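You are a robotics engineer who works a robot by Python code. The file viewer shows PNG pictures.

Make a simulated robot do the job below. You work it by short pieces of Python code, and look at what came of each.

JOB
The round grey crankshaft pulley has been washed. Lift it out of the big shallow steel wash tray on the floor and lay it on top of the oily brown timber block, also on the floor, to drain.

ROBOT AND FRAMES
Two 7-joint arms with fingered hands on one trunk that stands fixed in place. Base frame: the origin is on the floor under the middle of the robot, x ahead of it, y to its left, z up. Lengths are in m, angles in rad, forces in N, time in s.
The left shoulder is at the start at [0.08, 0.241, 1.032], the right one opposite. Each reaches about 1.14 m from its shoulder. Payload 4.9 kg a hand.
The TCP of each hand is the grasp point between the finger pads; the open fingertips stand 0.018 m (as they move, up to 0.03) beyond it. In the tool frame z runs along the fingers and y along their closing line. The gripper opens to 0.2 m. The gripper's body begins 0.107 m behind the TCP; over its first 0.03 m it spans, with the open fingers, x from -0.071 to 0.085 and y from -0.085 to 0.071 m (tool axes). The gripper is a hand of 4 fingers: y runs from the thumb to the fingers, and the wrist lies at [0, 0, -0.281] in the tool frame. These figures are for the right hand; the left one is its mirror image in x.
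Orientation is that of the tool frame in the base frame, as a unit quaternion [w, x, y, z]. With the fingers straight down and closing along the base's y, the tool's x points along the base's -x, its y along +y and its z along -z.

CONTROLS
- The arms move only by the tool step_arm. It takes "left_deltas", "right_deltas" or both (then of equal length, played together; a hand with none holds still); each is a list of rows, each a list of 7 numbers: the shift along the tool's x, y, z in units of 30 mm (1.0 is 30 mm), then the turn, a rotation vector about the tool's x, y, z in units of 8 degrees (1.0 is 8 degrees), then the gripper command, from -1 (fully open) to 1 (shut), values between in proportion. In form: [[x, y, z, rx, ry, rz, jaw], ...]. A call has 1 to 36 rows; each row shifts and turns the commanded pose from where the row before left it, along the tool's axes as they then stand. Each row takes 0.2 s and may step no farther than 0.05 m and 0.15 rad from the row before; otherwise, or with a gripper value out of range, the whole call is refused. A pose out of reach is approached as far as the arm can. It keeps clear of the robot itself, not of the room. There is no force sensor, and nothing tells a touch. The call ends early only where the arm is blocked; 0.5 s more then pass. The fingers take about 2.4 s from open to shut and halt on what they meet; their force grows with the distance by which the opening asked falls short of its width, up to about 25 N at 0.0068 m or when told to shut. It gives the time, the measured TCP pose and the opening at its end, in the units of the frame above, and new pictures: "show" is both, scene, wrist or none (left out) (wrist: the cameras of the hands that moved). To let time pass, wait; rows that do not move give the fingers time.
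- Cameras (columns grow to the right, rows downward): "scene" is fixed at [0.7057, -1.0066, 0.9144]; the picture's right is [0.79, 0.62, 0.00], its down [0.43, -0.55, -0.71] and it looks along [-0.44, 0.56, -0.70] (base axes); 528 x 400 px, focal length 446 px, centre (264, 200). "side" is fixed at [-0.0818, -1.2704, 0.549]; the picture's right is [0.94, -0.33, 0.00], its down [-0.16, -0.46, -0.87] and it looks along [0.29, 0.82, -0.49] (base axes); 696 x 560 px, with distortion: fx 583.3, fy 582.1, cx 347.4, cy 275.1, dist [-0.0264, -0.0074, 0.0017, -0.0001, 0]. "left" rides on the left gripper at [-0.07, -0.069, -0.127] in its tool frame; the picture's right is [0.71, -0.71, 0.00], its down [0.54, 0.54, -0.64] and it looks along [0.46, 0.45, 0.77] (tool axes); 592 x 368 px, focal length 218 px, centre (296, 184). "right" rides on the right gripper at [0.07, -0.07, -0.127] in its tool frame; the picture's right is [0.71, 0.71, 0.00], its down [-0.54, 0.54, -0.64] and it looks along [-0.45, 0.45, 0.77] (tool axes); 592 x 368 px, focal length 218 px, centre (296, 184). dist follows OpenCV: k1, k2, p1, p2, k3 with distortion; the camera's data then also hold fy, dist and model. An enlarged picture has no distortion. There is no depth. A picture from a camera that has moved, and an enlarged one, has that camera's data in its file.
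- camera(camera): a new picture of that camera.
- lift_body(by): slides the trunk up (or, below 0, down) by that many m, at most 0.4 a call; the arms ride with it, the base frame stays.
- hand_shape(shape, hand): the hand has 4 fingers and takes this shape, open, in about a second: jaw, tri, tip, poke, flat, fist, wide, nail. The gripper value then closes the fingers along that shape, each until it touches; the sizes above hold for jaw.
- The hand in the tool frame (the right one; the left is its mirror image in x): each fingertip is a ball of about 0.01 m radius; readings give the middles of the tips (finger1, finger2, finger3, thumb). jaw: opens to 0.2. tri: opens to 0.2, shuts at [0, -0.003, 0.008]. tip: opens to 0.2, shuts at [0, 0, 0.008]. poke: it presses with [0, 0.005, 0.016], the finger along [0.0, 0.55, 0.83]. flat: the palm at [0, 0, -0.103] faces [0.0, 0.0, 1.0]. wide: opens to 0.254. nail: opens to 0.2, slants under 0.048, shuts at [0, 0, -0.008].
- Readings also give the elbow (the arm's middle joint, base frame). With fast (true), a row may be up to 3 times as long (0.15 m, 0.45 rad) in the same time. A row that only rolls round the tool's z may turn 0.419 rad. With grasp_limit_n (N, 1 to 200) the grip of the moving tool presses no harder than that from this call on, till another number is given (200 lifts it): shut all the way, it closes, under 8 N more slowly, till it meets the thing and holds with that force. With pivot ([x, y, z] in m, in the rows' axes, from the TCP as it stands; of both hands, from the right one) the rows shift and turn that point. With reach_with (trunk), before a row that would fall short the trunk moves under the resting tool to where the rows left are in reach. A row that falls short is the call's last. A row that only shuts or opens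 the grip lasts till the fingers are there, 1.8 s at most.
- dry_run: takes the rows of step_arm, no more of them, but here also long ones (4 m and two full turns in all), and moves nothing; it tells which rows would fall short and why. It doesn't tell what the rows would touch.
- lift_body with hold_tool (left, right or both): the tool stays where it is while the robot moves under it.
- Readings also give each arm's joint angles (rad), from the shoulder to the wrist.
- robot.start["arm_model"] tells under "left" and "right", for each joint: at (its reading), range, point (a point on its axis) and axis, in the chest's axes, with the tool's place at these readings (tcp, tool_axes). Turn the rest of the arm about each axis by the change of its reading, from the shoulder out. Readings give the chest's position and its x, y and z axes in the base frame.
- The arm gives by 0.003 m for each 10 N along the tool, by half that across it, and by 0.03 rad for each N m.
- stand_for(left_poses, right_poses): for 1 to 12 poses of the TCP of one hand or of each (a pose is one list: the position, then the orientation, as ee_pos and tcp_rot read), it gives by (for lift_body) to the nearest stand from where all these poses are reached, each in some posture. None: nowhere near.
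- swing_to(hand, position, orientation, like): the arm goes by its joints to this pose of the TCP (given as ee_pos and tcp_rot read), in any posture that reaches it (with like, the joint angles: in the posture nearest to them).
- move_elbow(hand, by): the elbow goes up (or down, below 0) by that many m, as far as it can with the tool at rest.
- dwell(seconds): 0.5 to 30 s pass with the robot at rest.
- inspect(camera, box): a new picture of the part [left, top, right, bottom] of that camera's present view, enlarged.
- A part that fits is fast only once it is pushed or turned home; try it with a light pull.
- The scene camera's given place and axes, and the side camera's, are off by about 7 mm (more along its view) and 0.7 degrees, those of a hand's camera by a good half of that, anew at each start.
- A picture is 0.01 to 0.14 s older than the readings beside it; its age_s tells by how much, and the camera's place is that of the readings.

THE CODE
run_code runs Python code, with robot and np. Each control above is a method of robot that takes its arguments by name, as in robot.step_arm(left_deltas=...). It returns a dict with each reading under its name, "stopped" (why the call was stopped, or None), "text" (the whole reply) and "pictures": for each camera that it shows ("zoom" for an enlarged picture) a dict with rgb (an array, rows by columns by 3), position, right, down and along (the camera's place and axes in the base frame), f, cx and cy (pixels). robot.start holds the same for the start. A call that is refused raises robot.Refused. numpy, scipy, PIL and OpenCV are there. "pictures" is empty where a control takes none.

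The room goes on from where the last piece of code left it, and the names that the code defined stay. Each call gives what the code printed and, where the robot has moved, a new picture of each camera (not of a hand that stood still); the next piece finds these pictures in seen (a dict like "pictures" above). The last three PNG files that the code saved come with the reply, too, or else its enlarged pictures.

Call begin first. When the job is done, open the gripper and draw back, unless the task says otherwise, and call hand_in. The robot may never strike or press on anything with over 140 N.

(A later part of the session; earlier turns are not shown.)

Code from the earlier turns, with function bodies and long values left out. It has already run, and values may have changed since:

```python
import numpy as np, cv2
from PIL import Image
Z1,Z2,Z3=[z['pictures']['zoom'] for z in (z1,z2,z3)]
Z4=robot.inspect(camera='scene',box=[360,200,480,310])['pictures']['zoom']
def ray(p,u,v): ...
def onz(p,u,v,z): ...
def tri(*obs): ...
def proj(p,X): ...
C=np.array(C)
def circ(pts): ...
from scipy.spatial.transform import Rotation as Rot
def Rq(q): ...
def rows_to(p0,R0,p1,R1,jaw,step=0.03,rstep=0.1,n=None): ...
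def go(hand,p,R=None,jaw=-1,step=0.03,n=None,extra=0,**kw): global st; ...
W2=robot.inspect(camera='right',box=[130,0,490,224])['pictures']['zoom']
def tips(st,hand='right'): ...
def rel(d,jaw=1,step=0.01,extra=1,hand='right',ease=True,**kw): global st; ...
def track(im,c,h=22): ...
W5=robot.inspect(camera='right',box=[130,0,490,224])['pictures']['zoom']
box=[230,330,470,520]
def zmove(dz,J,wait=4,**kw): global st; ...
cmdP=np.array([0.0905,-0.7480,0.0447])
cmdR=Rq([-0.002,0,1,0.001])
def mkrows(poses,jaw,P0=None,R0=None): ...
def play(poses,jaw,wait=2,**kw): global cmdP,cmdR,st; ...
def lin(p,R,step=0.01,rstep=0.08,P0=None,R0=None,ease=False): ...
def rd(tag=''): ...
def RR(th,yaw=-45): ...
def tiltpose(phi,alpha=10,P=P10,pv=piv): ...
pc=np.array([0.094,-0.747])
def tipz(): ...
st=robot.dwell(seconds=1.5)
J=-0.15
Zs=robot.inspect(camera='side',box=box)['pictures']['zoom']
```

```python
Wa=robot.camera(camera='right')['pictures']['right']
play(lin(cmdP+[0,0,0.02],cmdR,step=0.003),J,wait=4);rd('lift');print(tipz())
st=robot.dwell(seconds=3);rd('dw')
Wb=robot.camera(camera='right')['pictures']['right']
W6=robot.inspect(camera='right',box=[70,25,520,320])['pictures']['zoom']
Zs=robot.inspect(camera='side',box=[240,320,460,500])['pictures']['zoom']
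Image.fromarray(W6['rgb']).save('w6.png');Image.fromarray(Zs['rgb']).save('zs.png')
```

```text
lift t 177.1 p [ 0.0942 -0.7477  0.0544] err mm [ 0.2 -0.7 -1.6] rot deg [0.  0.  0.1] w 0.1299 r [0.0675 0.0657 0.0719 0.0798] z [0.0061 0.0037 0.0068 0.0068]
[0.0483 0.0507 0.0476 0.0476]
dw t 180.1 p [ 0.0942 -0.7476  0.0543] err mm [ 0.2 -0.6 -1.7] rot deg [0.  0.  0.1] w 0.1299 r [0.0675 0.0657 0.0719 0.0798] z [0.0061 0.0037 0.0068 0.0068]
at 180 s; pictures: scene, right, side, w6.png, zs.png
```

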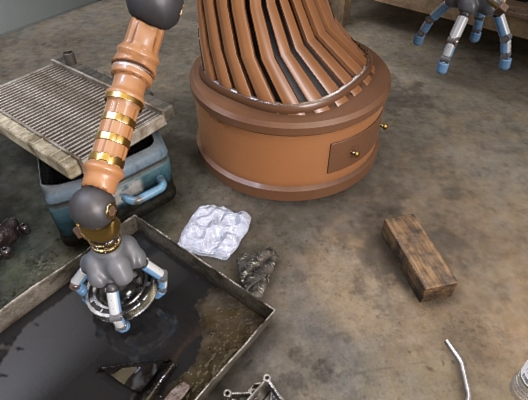

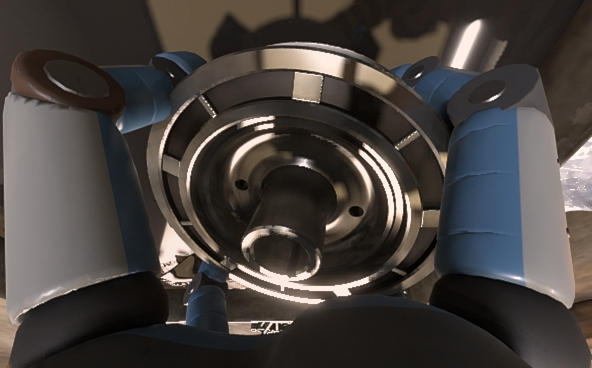

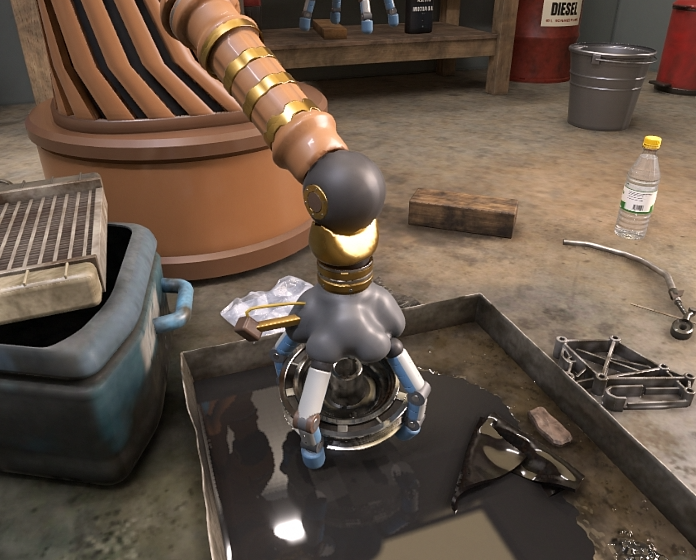

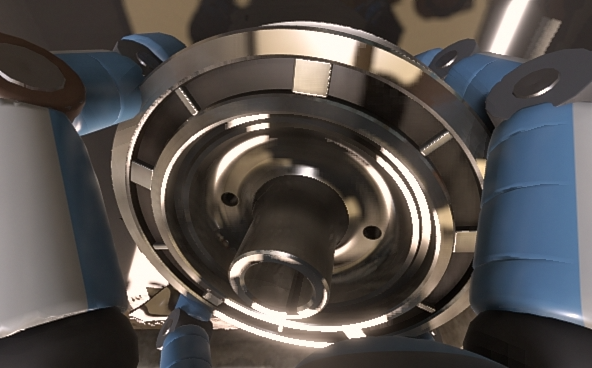

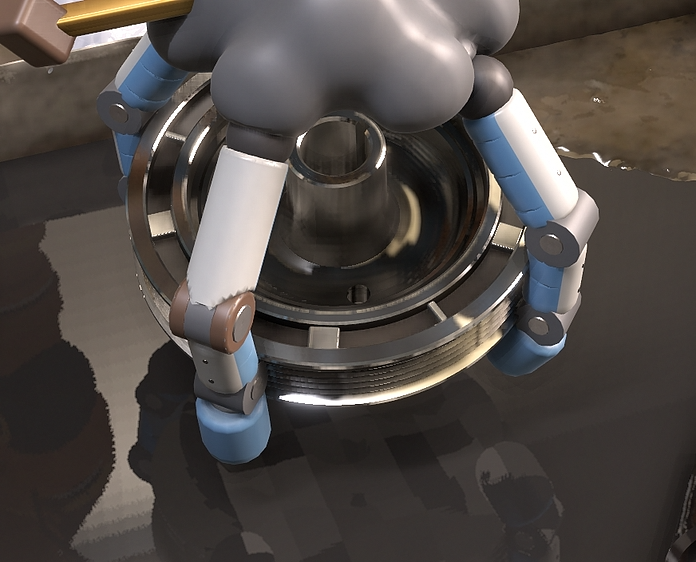

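```python
def pnp(Pic,pts,idx=None):
    idx=range(10) if idx is None else idx
    obj=np.array([[0.0684*np.cos(-np.radians(36*i)),0.0684*np.sin(-np.radians(36*i)),0] for i in idx])
    K=np.array([[Pic['f'],0,Pic['cx']],[0,Pic['f'],Pic['cy']],[0,0,1]])
    ok,rv,tv=cv2.solvePnP(obj,np.array(pts,float),K,None,flags=cv2.SOLVEPNP_IPPE)
    rv,tv=cv2.solvePnPRefineLM(obj,np.array(pts,float),K,None,rv,tv)
    e=cv2.projectPoints(obj,rv,tv,K,None)[0][:,0]-pts
    Rc=np.c_[Pic['right'],Pic['down'],Pic['along']]
    c=Pic['position']+Rc@tv[:,0];n=Rc@cv2.Rodrigues(rv)[0][:,2]
    return c,n,np.abs(e).max()
pts6=[(313,78),(436,144),(466,241),(427,307),(355,331),(280,326),(212,297),(160,247),(142,176),(187,101)]
c,n,e=pnp(W6,pts6);print(c,n,e,np.degrees(np.arccos(abs(n[2]))))
Rm=Rq(st['right_tcp_rot']);print('tool frame',Rm.inv().apply(c-st['right_ee_pos']),Rm.inv().apply(n))
# reference: flat pulley seen in W5, W2
print(pnp(W5,[(193,107),(289,102),(360,155),(375,230),(345,288),(292,318),(229,320),(171,293),(131,239),(134,166)]))
print(pnp(W2,[(235,70),(345,68),(417,135),(425,218),(385,284),(322,316),(254,317),(193,286),(153,223),(161,139)]))
a=(C[3]+C[2]-C[0]-C[1]);print('block dir',np.degrees(np.arctan2(a[1],a[0])))
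for yaw in (0,5.6,-84.4):
    poses=lin(cmdP+[0,0,0.11],cmdR,step=0.04)
    poses+=lin([0.562,-0.21,0.166],RR(0,yaw),step=0.04,P0=poses[-1][0],R0=poses[-1][1])
    poses+=lin([0.562,-0.21,0.06],RR(0,yaw),step=0.03,P0=poses[-1][0],R0=poses[-1][1])
    print(yaw,len(poses),robot.dry_run(right_deltas=mkrows(poses,J))['text'])
```

```text
[ 0.0875 -0.7498  0.1039] [-0.084  -0.1856  0.979 ] 2.733467663148531 11.762028351784304
tool frame [ 0.0032 -0.0063 -0.0496] [-0.0716 -0.1907 -0.979 ]
(array([ 0.0886, -0.7516,  0.0508]), array([0.0071, 0.0044, 1.    ]), np.float64(1.2138674351799068))
(array([ 0.1209, -0.783 ,  0.0507]), array([ 0.005 , -0.0022,  1.    ]), np.float64(1.1956649035774376))
block dir -39.45128080428091
0 25 every row is in reach
right fingertips at the last pose, as now bent (base frame): [[0.495, -0.209, 0.054], [0.562, -0.146, 0.056], [0.634, -0.209, 0.053], [0.562, -0.291, 0.053]]
5.6 25 every row is in reach
right fingertips at the last pose, as now bent (base frame): [[0.495, -0.215, 0.054], [0.556, -0.146, 0.056], [0.634, -0.202, 0.053], [0.57, -0.291, 0.053]]
-84.4 25 every row is in reach
right fingertips at the last pose, as now bent (base frame): [[0.557, -0.144, 0.054], [0.627, -0.205, 0.056], [0.571, -0.283, 0.053], [0.482, -0.219, 0.053]]
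at 180 s; pictures: scene, side
```

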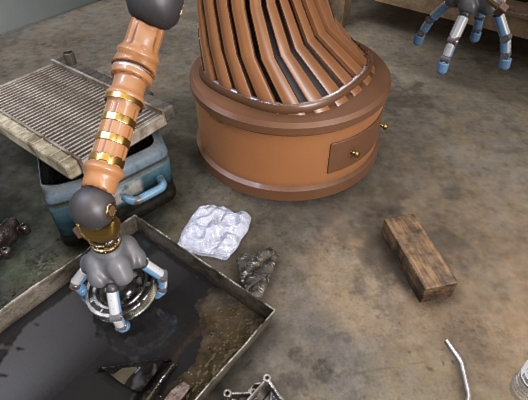

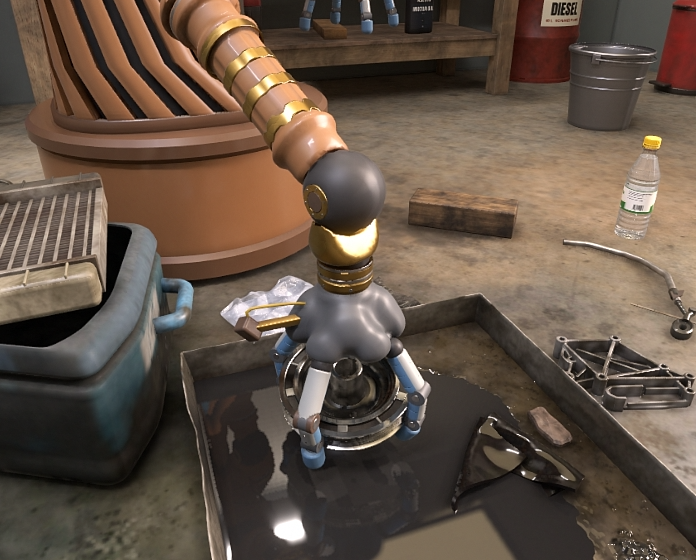

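```python
play(lin([cmdP[0],cmdP[1],0.031],cmdR,step=0.003),J,wait=2);rd('low')
for J in (-0.25,-0.31,-0.37):
    play([(cmdP,cmdR)]*2,J);rd(J)
    Wx=robot.inspect(camera='right',box=[70,25,520,320])['pictures']['zoom']
```

```text
low t 182.5 p [ 0.0943 -0.748   0.029 ] err mm [ 0.3 -1.  -2. ] rot deg [ 0.1 -0.   0.1] w 0.1299 r [0.0675 0.0657 0.0719 0.0798] z [0.0061 0.0037 0.0068 0.0068]
-0.25 t 183.6 p [ 0.0944 -0.7482  0.0291] err mm [ 0.4 -1.2 -1.9] rot deg [0.  0.  0.1] w 0.1297 r [0.0688 0.0678 0.0723 0.0816] z [0.0058 0.0053 0.0074 0.0072]
-0.31 t 184.9 p [ 0.0932 -0.7478  0.0227] err mm [-0.8 -0.8 -8.3] rot deg [-0.1  0.1  0.1] w 0.1381 r [0.0748 0.0762 0.0811 0.0845] z [0.0068 0.0075 0.008  0.0066]
-0.37 t 186.2 p [ 0.0933 -0.7476  0.0227] err mm [-0.7 -0.6 -8.3] rot deg [-0.1  0.1  0.1] w 0.1367 r [0.072  0.0717 0.0752 0.0798] z [0.0081 0.0064 0.0079 0.008 ]
at 186 s; pictures: scene, right, side, 206_zoom.png, 208_zoom.png, 210_zoom.png
```

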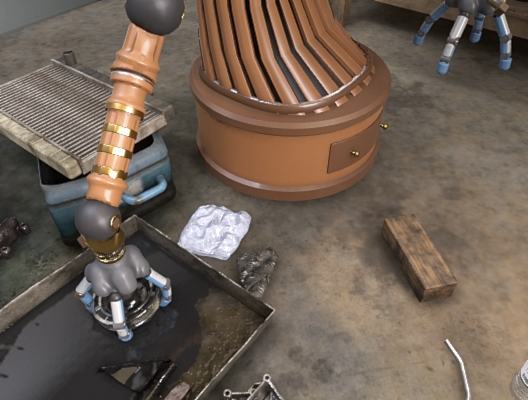

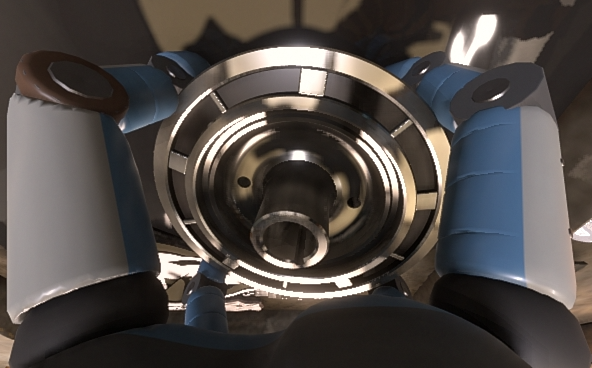

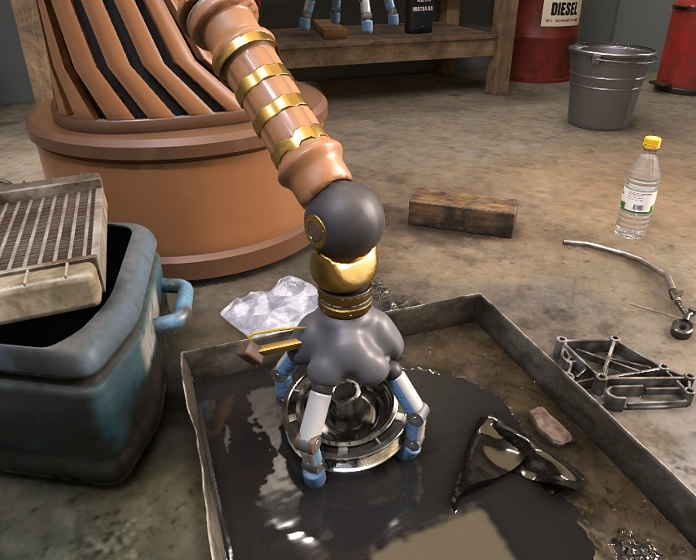

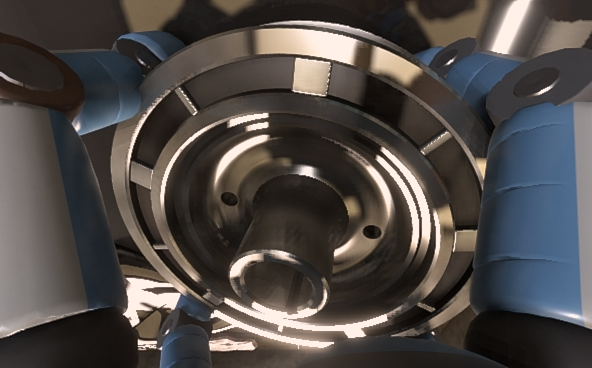

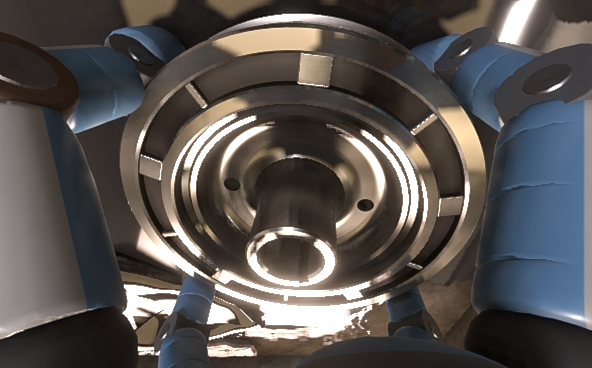

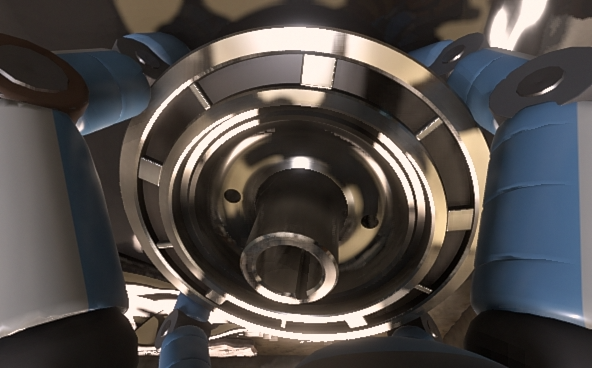

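```python
st=robot.dwell(seconds=1.5);rd('dw')
for k in range(3):
    play(lin(cmdP+[0,0,0.008],cmdR,step=0.002),J,wait=3);rd('lift')
st=robot.dwell(seconds=2);rd('dw')
W7=robot.inspect(camera='right',box=[70,25,520,320])['pictures']['zoom']
Zs=robot.inspect(camera='side',box=[240,320,460,500])['pictures']['zoom']
```

```text
dw t 187.7 p [ 0.0931 -0.7487  0.0236] err mm [-0.9 -1.7 -7.4] rot deg [-0.6  0.1 -0. ] w 0.1403 r [0.0759 0.0799 0.0831 0.0806] z [0.0082 0.0083 0.0082 0.0079]
lift t 189.3 p [ 0.0941 -0.7486  0.0382] err mm [ 0.1 -1.6 -0.8] rot deg [-0.1  0.1  0.1] w 0.1404 r [0.0759 0.0799 0.0831 0.0806] z [0.0082 0.0083 0.0082 0.0079]
lift t 190.7 p [ 0.0945 -0.7484  0.0444] err mm [ 0.5 -1.4 -2.6] rot deg [0.  0.  0.1] w 0.1404 r [0.0759 0.0799 0.0831 0.0806] z [0.0082 0.0083 0.0082 0.0079]
lift t 192.2 p [ 0.095  -0.7476  0.0537] err mm [ 1.  -0.6 -1.3] rot deg [0.  0.  0.1] w 0.1404 r [0.0759 0.0799 0.0831 0.0806] z [0.0082 0.0083 0.0082 0.0079]
dw t 194.2 p [ 0.095  -0.7477  0.0537] err mm [ 1.  -0.7 -1.3] rot deg [0.  0.  0.1] w 0.1404 r [0.0759 0.0799 0.0831 0.0806] z [0.0082 0.0083 0.0082 0.0079]
at 194 s; pictures: scene, right, side, 217_zoom.png, 218_zoom.png
```

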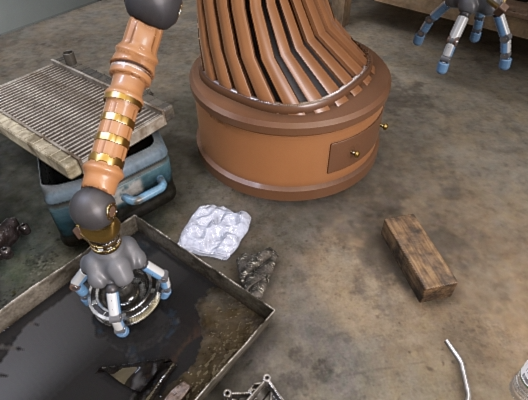

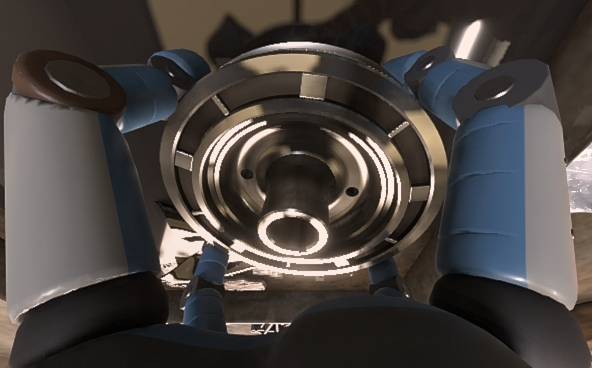

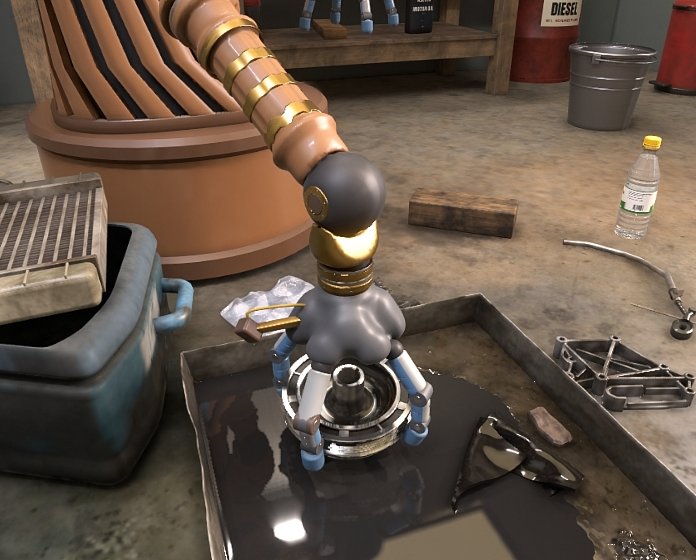

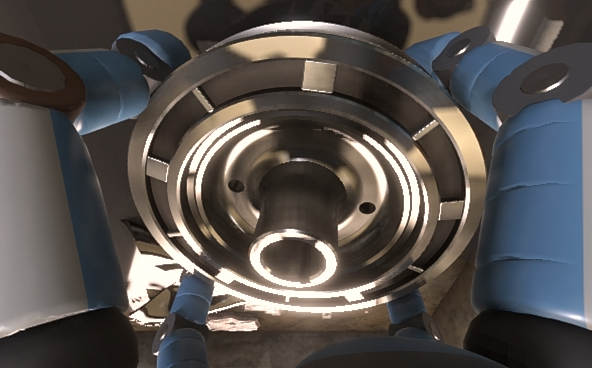

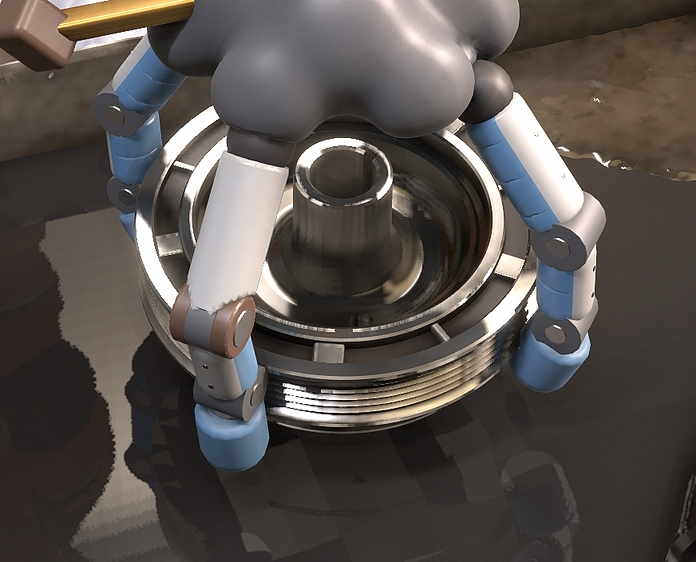

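```python
pts7=[(319,76),(425,129),(451,210),(416,269),(352,294),(288,298),(227,279),(174,235),(157,170),(203,100)]
c,n,e=pnp(W7,pts7);print(c,n,e,np.degrees(np.arccos(abs(n[2]))))
Rm=Rq(st['right_tcp_rot']);ct=Rm.inv().apply(c-st['right_ee_pos']);nt=Rm.inv().apply(n);print('tool frame',ct,nt)
f=np.array(st['right_fingertips'])-ct
print('tips: depth below top face',-(f@nt),'radius',np.linalg.norm(f-np.outer(f@nt,nt),axis=1))
# gentle shake test, low over the tray floor
p0=cmdP.copy()
play([(p0+np.array(d),cmdR) for d in [(0.005,0,0),(0.015,0,0.002),(0.02,0,0.004),(0.015,0.005,0.002),(0.005,0.012,0),(0,0.015,0),(0,0.008,0),(0,0,0)]],J,wait=3);rd('wiggle')
st=robot.dwell(seconds=10);rd('dw')
W8=robot.inspect(camera='right',box=[70,25,520,320])['pictures']['zoom']
ref=W7['rgb']
print([track(W8['rgb'],c_,h=14) for c_ in [(319,76),(451,210),(157,170),(294,262)]])
```

```text
[ 0.0899 -0.7457  0.0862] [-0.0139 -0.0932  0.9956] 2.073541273994067 5.405502226476495
tool frame [ 0.005  -0.0021 -0.0325] [-0.056  -0.0758 -0.9956]
tips: depth below top face [0.0447 0.0466 0.0358 0.034 ] radius [0.0685 0.0791 0.0903 0.0816]
wiggle t 197.1 p [ 0.0945 -0.7465  0.0531] err mm [ 0.5  0.5 -1.9] rot deg [0.  0.1 0.1] w 0.1404 r [0.0759 0.0799 0.0831 0.0806] z [0.0082 0.0083 0.0082 0.0079]
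dw t 207.1 p [ 0.0945 -0.7466  0.0531] err mm [ 0.5  0.4 -1.9] rot deg [0.  0.1 0.1] w 0.1404 r [0.0759 0.0799 0.0831 0.0806] z [0.0082 0.0083 0.0082 0.0079]
[(0, 0, 1.0), (0, 0, 1.0), (0, 0, 1.0), (0, 0, 1.0)]
at 207 s; pictures: scene, side, 222_zoom.png
```

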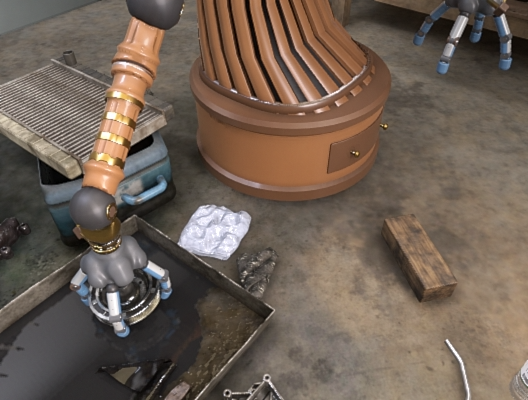

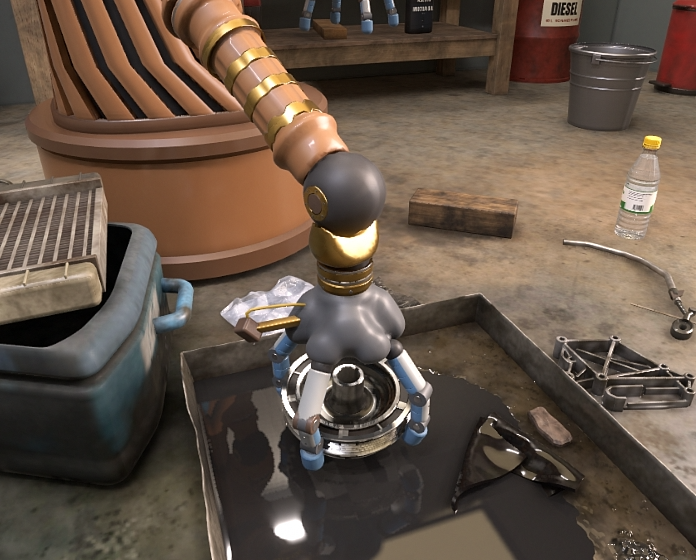

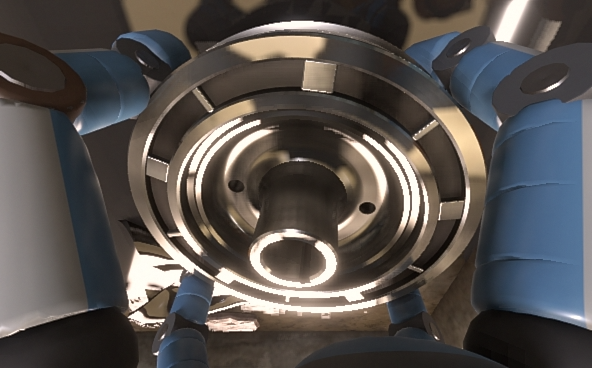

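```python
play(lin([cmdP[0],cmdP[1],0.042],cmdR,step=0.003),J,wait=2);rd('low')
J=-0.30
play([(cmdP,cmdR)]*3,J);rd(J)
st=robot.dwell(seconds=3);rd('dw')
play(lin(cmdP+[0,0,0.02],cmdR,step=0.003),J,wait=3);rd('lift')
W8=robot.inspect(camera='right',box=[70,25,520,320])['pictures']['zoom']
Zs=robot.inspect(camera='side',box=[240,320,460,500])['pictures']['zoom']
```

```text
low t 208.6 p [ 0.093  -0.7486  0.0398] err mm [-1.  -1.6 -2.2] rot deg [-0.1  0.   0.1] w 0.1404 r [0.0759 0.0799 0.0831 0.0806] z [0.0082 0.0083 0.0082 0.0079]
-0.3 t 209.8 p [ 0.093  -0.7484  0.0397] err mm [-1.  -1.4 -2.3] rot deg [-0.1  0.   0.1] w 0.1381 r [0.0751 0.08   0.0821 0.0801] z [0.0079 0.0079 0.0081 0.0073]
dw t 212.8 p [ 0.093  -0.7484  0.0398] err mm [-1.  -1.4 -2.2] rot deg [-0.1  0.   0.1] w 0.1381 r [0.0751 0.08   0.0821 0.0801] z [0.0079 0.0079 0.0081 0.0073]
lift t 214.9 p [ 0.0936 -0.7493  0.0613] err mm [-0.4 -2.3 -0.7] rot deg [-0.1  0.   0.1] w 0.138 r [0.0751 0.08   0.0821 0.0801] z [0.0079 0.0079 0.0081 0.0073]
at 215 s; pictures: scene, right, side, 228_zoom.png, 229_zoom.png
```

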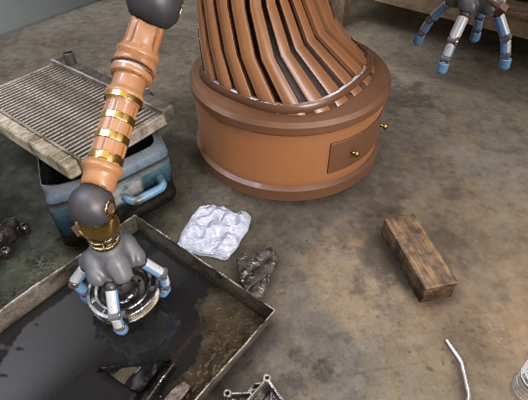

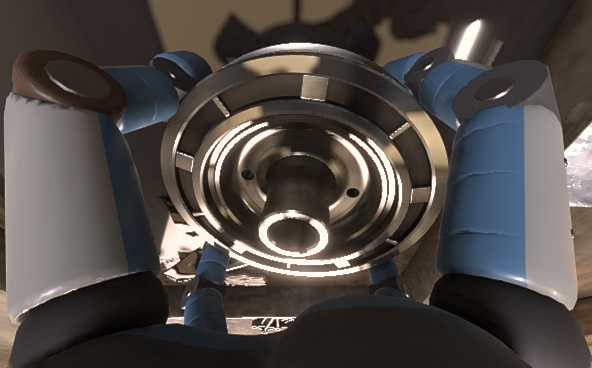

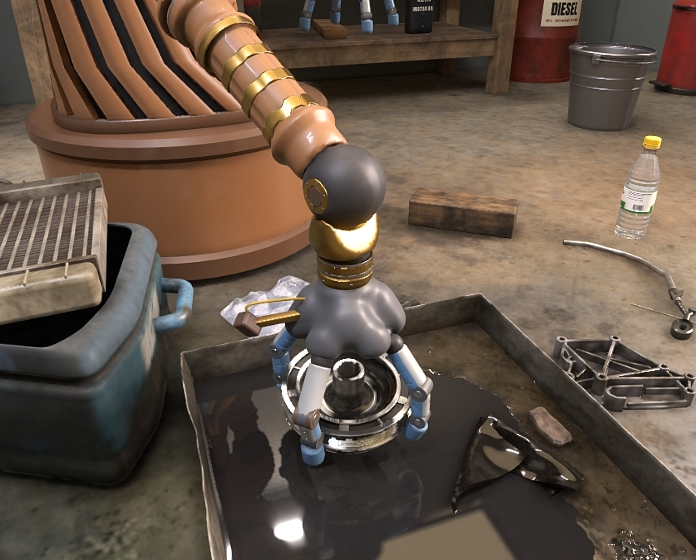

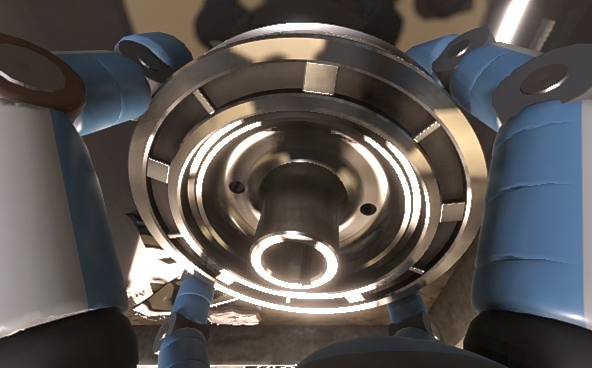

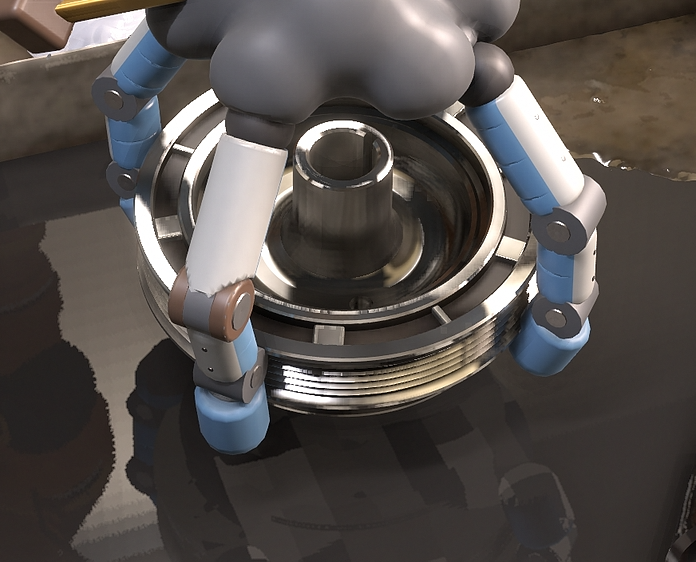

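```python
ref=W8['rgb'].copy()
def check():
    global Wx
    Wx=robot.inspect(camera='right',box=[70,25,520,320])['pictures']['zoom']
    print('in hand',[track(Wx['rgb'],c_,h=14) for c_ in [(320,78),(452,212),(158,172),(294,264)]])
YAW=5.6
Ry=RR(0,YAW)
nb=Ry.apply(nt);ax=np.cross(nb,[0,0,1]);Rlev=Rot.from_rotvec(ax/np.linalg.norm(ax)*np.arcsin(np.linalg.norm(ax)))*Ry
print(Rlev.apply(nt))
play(lin(cmdP,Rlev,rstep=0.05,ease=True),J,wait=2);rd('turn');check()
play(lin([cmdP[0],cmdP[1],0.125],Rlev,step=0.006,ease=True),J,wait=2);rd('up');check()
```

```text
[-0.  0.  1.]
turn t 220.8 p [ 0.0941 -0.748   0.0606] err mm [ 0.1 -1.  -1.4] rot deg [ 0.1  0.1 -0.2] w 0.1384 r [0.0751 0.08   0.0821 0.0801] z [0.0079 0.0079 0.0081 0.0073]
in hand [(1, 0, 0.79), (1, 0, 0.8), (-3, 0, 0.7), (6, -48, 0.81)]
up t 225.3 p [ 0.0936 -0.7482  0.124 ] err mm [-0.4 -1.2 -1. ] rot deg [ 0.1 -0.  -0.1] w 0.1383 r [0.0751 0.08   0.0821 0.0801] z [0.0079 0.0079 0.0081 0.0073]
in hand [(1, 0, 0.8), (1, 0, 0.78), (-2, 1, 0.71), (1, 0, 0.82)]
at 225 s; pictures: scene, right, side, 232_zoom.png, 234_zoom.png
```

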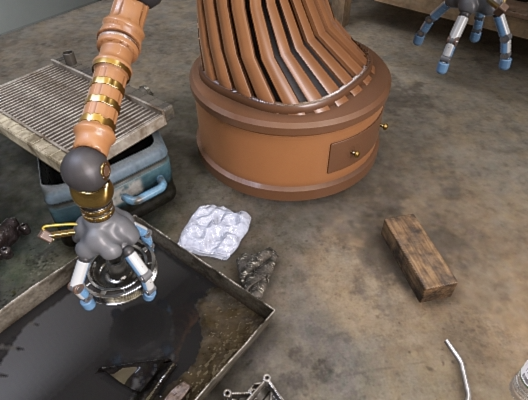

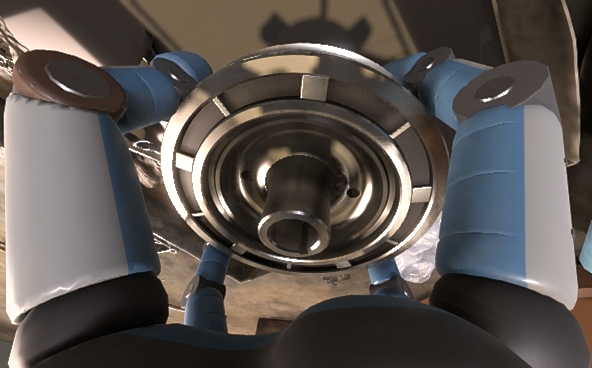

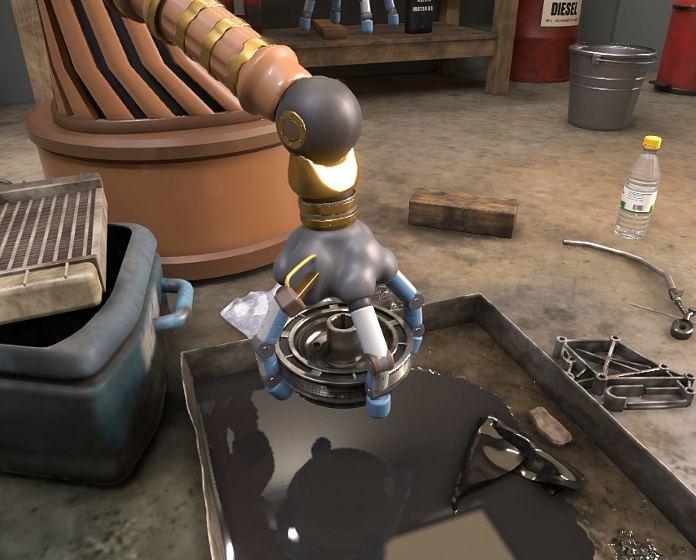

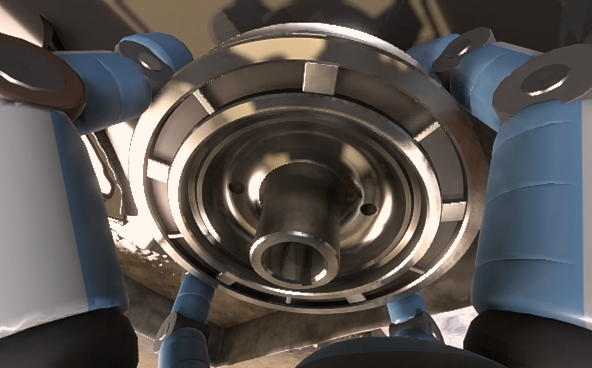

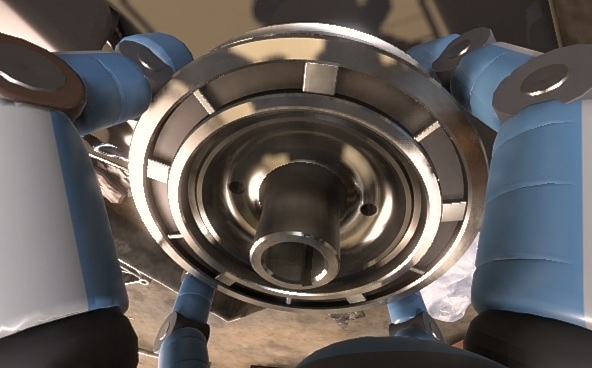

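```python
mid=np.array([0.33,-0.48,0.125])
play(lin(mid,Rlev,step=0.016,ease=True),J,wait=1);rd('mid');check()
if abs(st['right_gripper_width']-0.138)<0.003:
    play(lin([0.562,-0.21,0.125],Rlev,step=0.016,ease=True),J,wait=2);rd('over');check()
Zs=robot.inspect(camera='side',box=[385,110,545,250])['pictures']['zoom']
Zc=robot.inspect(camera='scene',box=[350,170,510,310])['pictures']['zoom']
```

```text
mid t 232.5 p [ 0.3309 -0.481   0.1254] err mm [ 0.9 -1.   0.4] rot deg [ 0.1  0.1 -0.2] w 0.134 r [0.0732 0.0759 0.0766 0.0796] z [0.0076 0.007  0.0083 0.007 ]
in hand [(-1, -4, 0.85), (9, 5, 0.71), (-7, 5, 0.71), (-4, 4, 0.77)]
at 233 s; pictures: scene, right, side, 237_zoom.png, 238_zoom.png, 239_zoom.png
```

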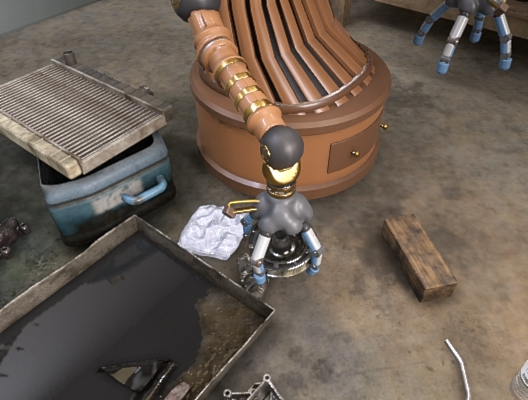

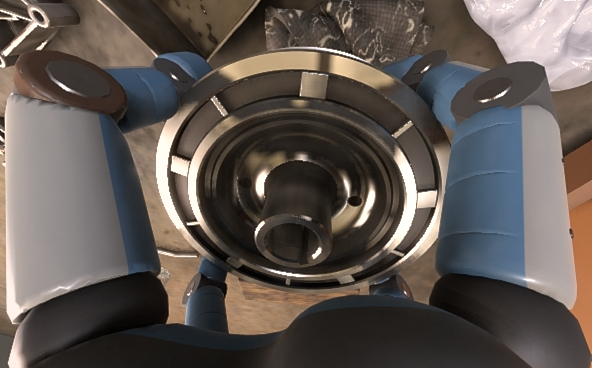

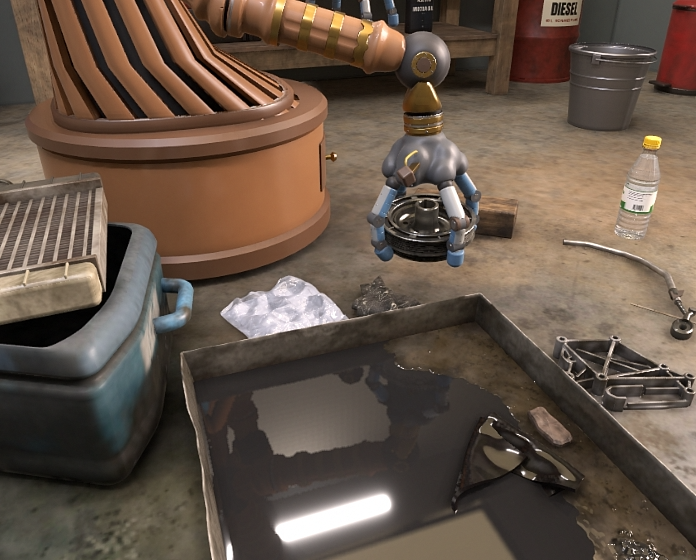

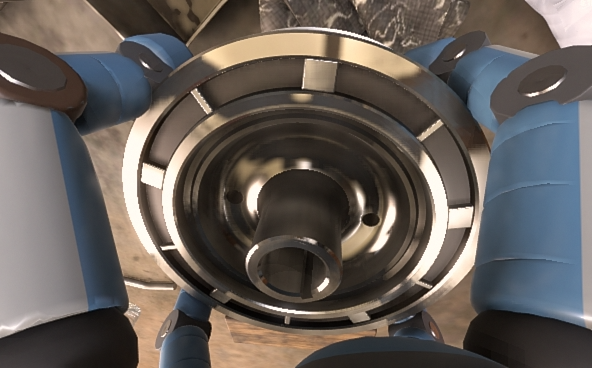

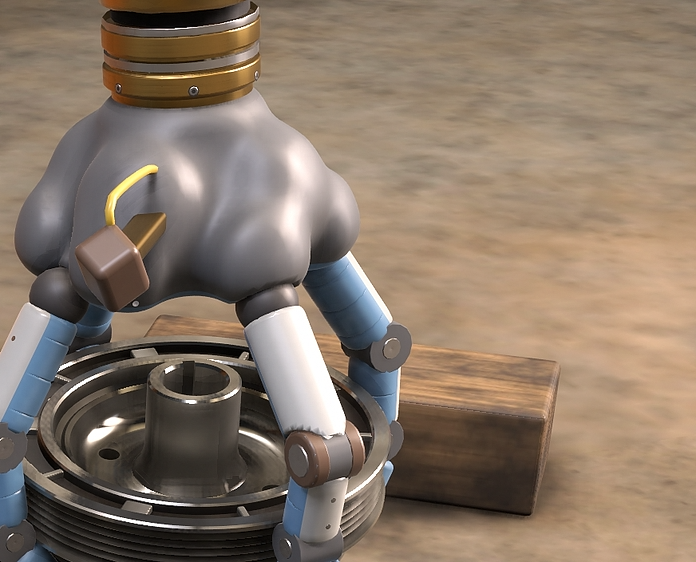

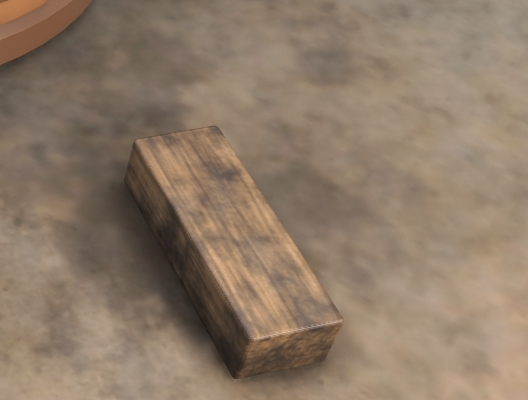

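```python
ref=Wx['rgb'].copy()
play(lin([0.562,-0.21,0.125],Rlev,step=0.016,ease=True),J,wait=2);rd('over');check()
W9=Wx
Zs=robot.inspect(camera='side',box=[395,115,545,245])['pictures']['zoom']
Zc=robot.inspect(camera='scene',box=[355,170,515,310])['pictures']['zoom']
print(tips(st))
```

```text
over t 240.1 p [ 0.5627 -0.2116  0.1246] err mm [ 0.7 -1.6 -0.4] rot deg [ 0.1  0.1 -0.1] w 0.134 r [0.0732 0.0759 0.0766 0.0796] z [0.0076 0.007  0.0083 0.007 ]
in hand [(0, 0, 0.95), (0, 0, 0.97), (0, 0, 0.99), (0, 0, 0.99)]
[[ 0.4903 -0.2179  0.1129]
 [ 0.5559 -0.1367  0.112 ]
 [ 0.6393 -0.2042  0.1205]
 [ 0.5712 -0.2911  0.1236]]
at 240 s; pictures: scene, right, side, 243_zoom.png, 244_zoom.png, 245_zoom.png
```

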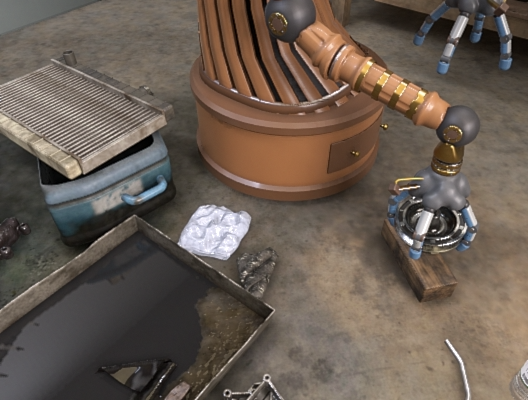

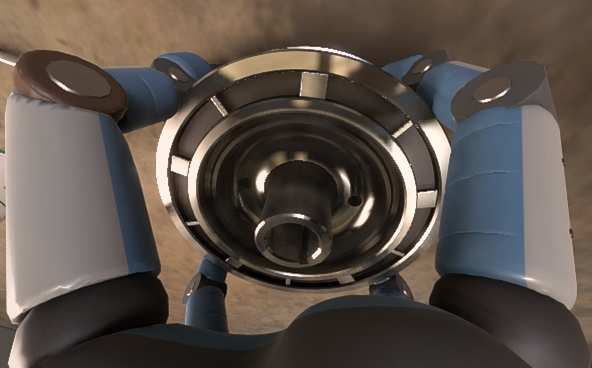

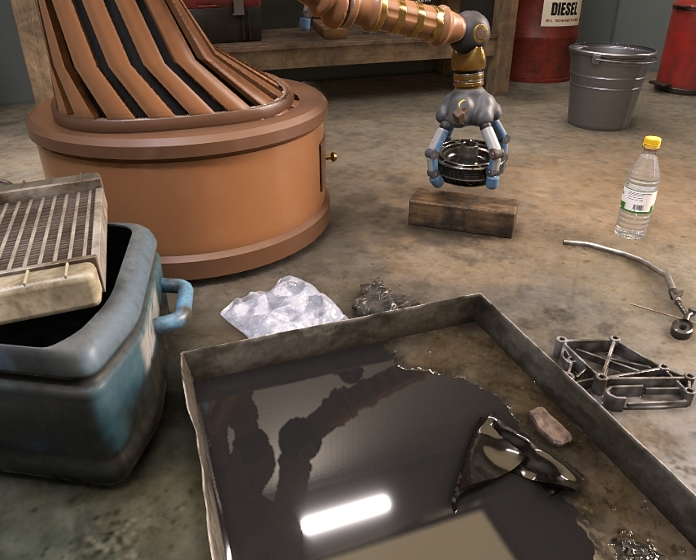

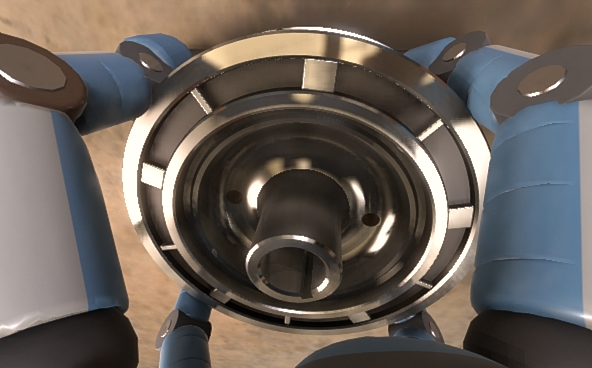

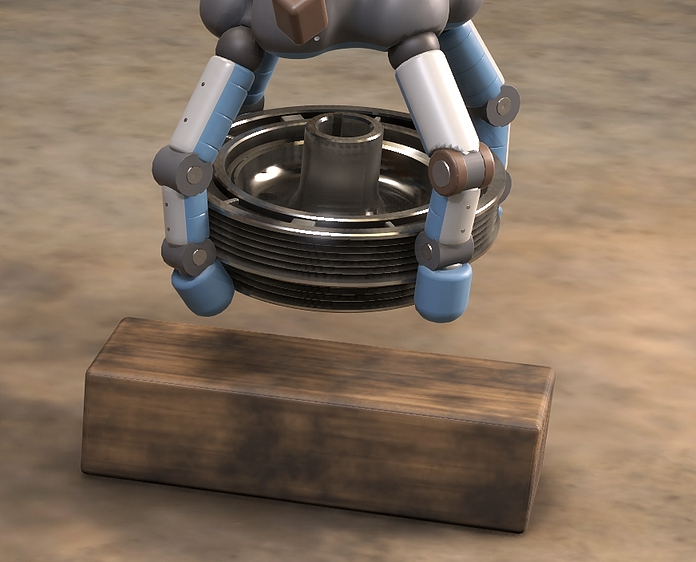

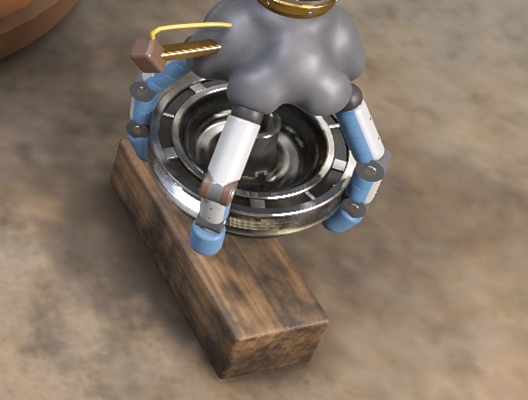

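```python
T=tips(st)
for nm,p in (('Zs',Zs),('Zc',Zc)): print(nm,[proj(p,t) for t in T])
os_=np.mean([np.array([211,296])-proj(Zs,T[0]),np.array([440,301])-proj(Zs,T[3])],0)
oc_=np.mean([np.array([208,239])-proj(Zc,T[3]),np.array([339,218])-proj(Zc,T[2])],0)
print(np.array([211,296])-proj(Zs,T[0]),np.array([440,301])-proj(Zs,T[3]),np.array([208,239])-proj(Zc,T[3]),np.array([339,218])-proj(Zc,T[2]))
C2=[]
for a,b in [((91,240),(136,69)),((130,181),(240,51)),((596,235),(401,299)),((578,302),(284,323))]:
    x,e=tri((Z3,*(np.array(a)-os_*Z3['f']/Zs['f'])),(Z4,*(np.array(b)-oc_*Z4['f']/Zc['f'])));C2.append(x);print(x,e)
C2=np.array(C2);print(C2.mean(0))
print('bottom',[tri((Z3,*(np.array(a)-os_*Z3['f']/Zs['f'])),(Z4,*(np.array(b)-oc_*Z4['f']/Zc['f'])))[0] for a,b in [((85,347),(123,122)),((562,412),(264,373))]])
pts9=[(319,75),(431,130),(461,217),(424,284),(359,317),(288,319),(220,296),(168,248),(152,175),(201,101)]
c,n,e=pnp(W9,pts9);print('pulley',c,n,e,np.degrees(np.arccos(abs(n[2]))))
Rm=Rq(st['right_tcp_rot']);ct=Rm.inv().apply(c-st['right_ee_pos']);nt=Rm.inv().apply(n);print('tool frame',ct,nt)
print('hub by side cam',onz(Zs,*(np.array([344,127])-os_),c[2]+0.024))
```

```text
Zs [array([199.8545, 291.1023]), array([240.6344, 228.2921]), array([446.6246, 235.1966]), array([421.6621, 300.6583])]
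Zc [array([144.3118, 135.0945]), array([254.7202, 116.5447]), array([321.2479, 201.6883]), array([197.897, 224.317])]
[11.1455  4.8977] [18.3379  0.3417] [10.103 14.683] [17.7521 16.3117]
[ 0.4428 -0.176   0.0612] [np.float64(2.6449730813663573e-05), np.float64(2.6449730813561828e-05)]
[ 0.494  -0.1116  0.0612] [np.float64(0.0005102814865307527), np.float64(0.0005102814865306576)]
[ 0.6717 -0.2558  0.0632] [np.float64(0.00024369540282540757), np.float64(0.00024369540282541998)]
[ 0.6209 -0.318   0.0613] [np.float64(0.00015538293267033845), np.float64(0.00015538293267034316)]
[ 0.5573 -0.2153  0.0617]
bottom [array([ 0.4432, -0.1757,  0.0044]), array([ 0.6214, -0.3177,  0.0055])]
pulley [ 0.5548 -0.2114  0.167 ] [-0.0528 -0.0791  0.9955] 0.904129605162268 5.454496201098309
tool frame [ 0.0055 -0.0022 -0.0427] [ 0.0061 -0.1479 -0.989 ]
hub by side cam [ 0.5551 -0.217   0.191 ]
at 240 s; pictures: none, as the robot has not moved
```

```python
bc=C2.mean(0)[:2]+np.array([0.001,0.0005]);av=(C2[2]+C2[3]-C2[0]-C2[1])[:2];av/=np.linalg.norm(av);nv=np.array([-av[1],av[0]])
print(np.degrees(np.arctan2(av[1],av[0])))
YAW=np.degrees(np.arctan2(av[1],av[0]))+45
Ry=RR(0,YAW);nb=Ry.apply(nt);ax=np.cross(nb,[0,0,1]);Rlev=Rot.from_rotvec(ax/np.linalg.norm(ax)*np.arcsin(np.linalg.norm(ax)))*Ry
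ft=Rlev.apply(np.array(st['right_fingertips']));cb=Rlev.apply(ct+np.array([-0.003,0,0]))
print('tips lat',ft[:,:2]@nv,'along',ft[:,:2]@av,'z',ft[:,2]);print('pulley top centre lat/along/z',cb[:2]@nv,cb[:2]@av,cb[2])
lat=ft[:,:2]@nv;off=(lat[lat>0].min()+lat[lat<0].max())/2
xy=bc-nv*off-av*(cb[:2]@av);print(xy,'pulley off axis',cb[:2]@nv-off)
play(lin([xy[0],xy[1],0.115],Rlev,step=0.004,rstep=0.02,ease=True),J,wait=1);rd('lev')
play(lin([xy[0],xy[1],0.092],Rlev,step=0.004,ease=True),J,wait=2);rd('down');check();print(tips(st))
Zs=robot.inspect(camera='side',box=[400,135,530,245])['pictures']['zoom']
Zc=robot.inspect(camera='scene',box=[360,190,500,310])['pictures']['zoom']
```

```text
-38.797258175487094
tips lat [-0.0516  0.0522  0.0536 -0.056 ] along [-0.052  -0.0525  0.0547  0.0568] z [-0.0073 -0.0181 -0.0087  0.0048]
pulley top centre lat/along/z 0.0013677205285217695 -0.004510558353206867 0.04258604643132238
[ 0.5616 -0.2179] pulley off axis 0.0010488865876678564
lev t 242.0 p [ 0.5608 -0.2185  0.116 ] err mm [-0.8 -0.6  1. ] rot deg [-0.2 -0.   0. ] w 0.134 r [0.0732 0.0759 0.0766 0.0796] z [0.0076 0.007  0.0083 0.007 ]
down t 244.3 p [ 0.5609 -0.2194  0.092 ] err mm [-0.7 -1.5  0. ] rot deg [-0.2 -0.   0. ] w 0.134 r [0.0732 0.0759 0.0766 0.0796] z [0.0076 0.007  0.0083 0.007 ]
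in hand [(0, 0, 0.96), (0, 0, 0.89), (0, 0, 0.99), (0, 0, 0.98)]
[[ 0.4881 -0.2271  0.0847]
 [ 0.5527 -0.1459  0.0736]
 [ 0.6371 -0.2119  0.0832]
 [ 0.5701 -0.2986  0.0971]]
at 244 s; pictures: scene, right, side, 249_zoom.png, 250_zoom.png, 251_zoom.png
```

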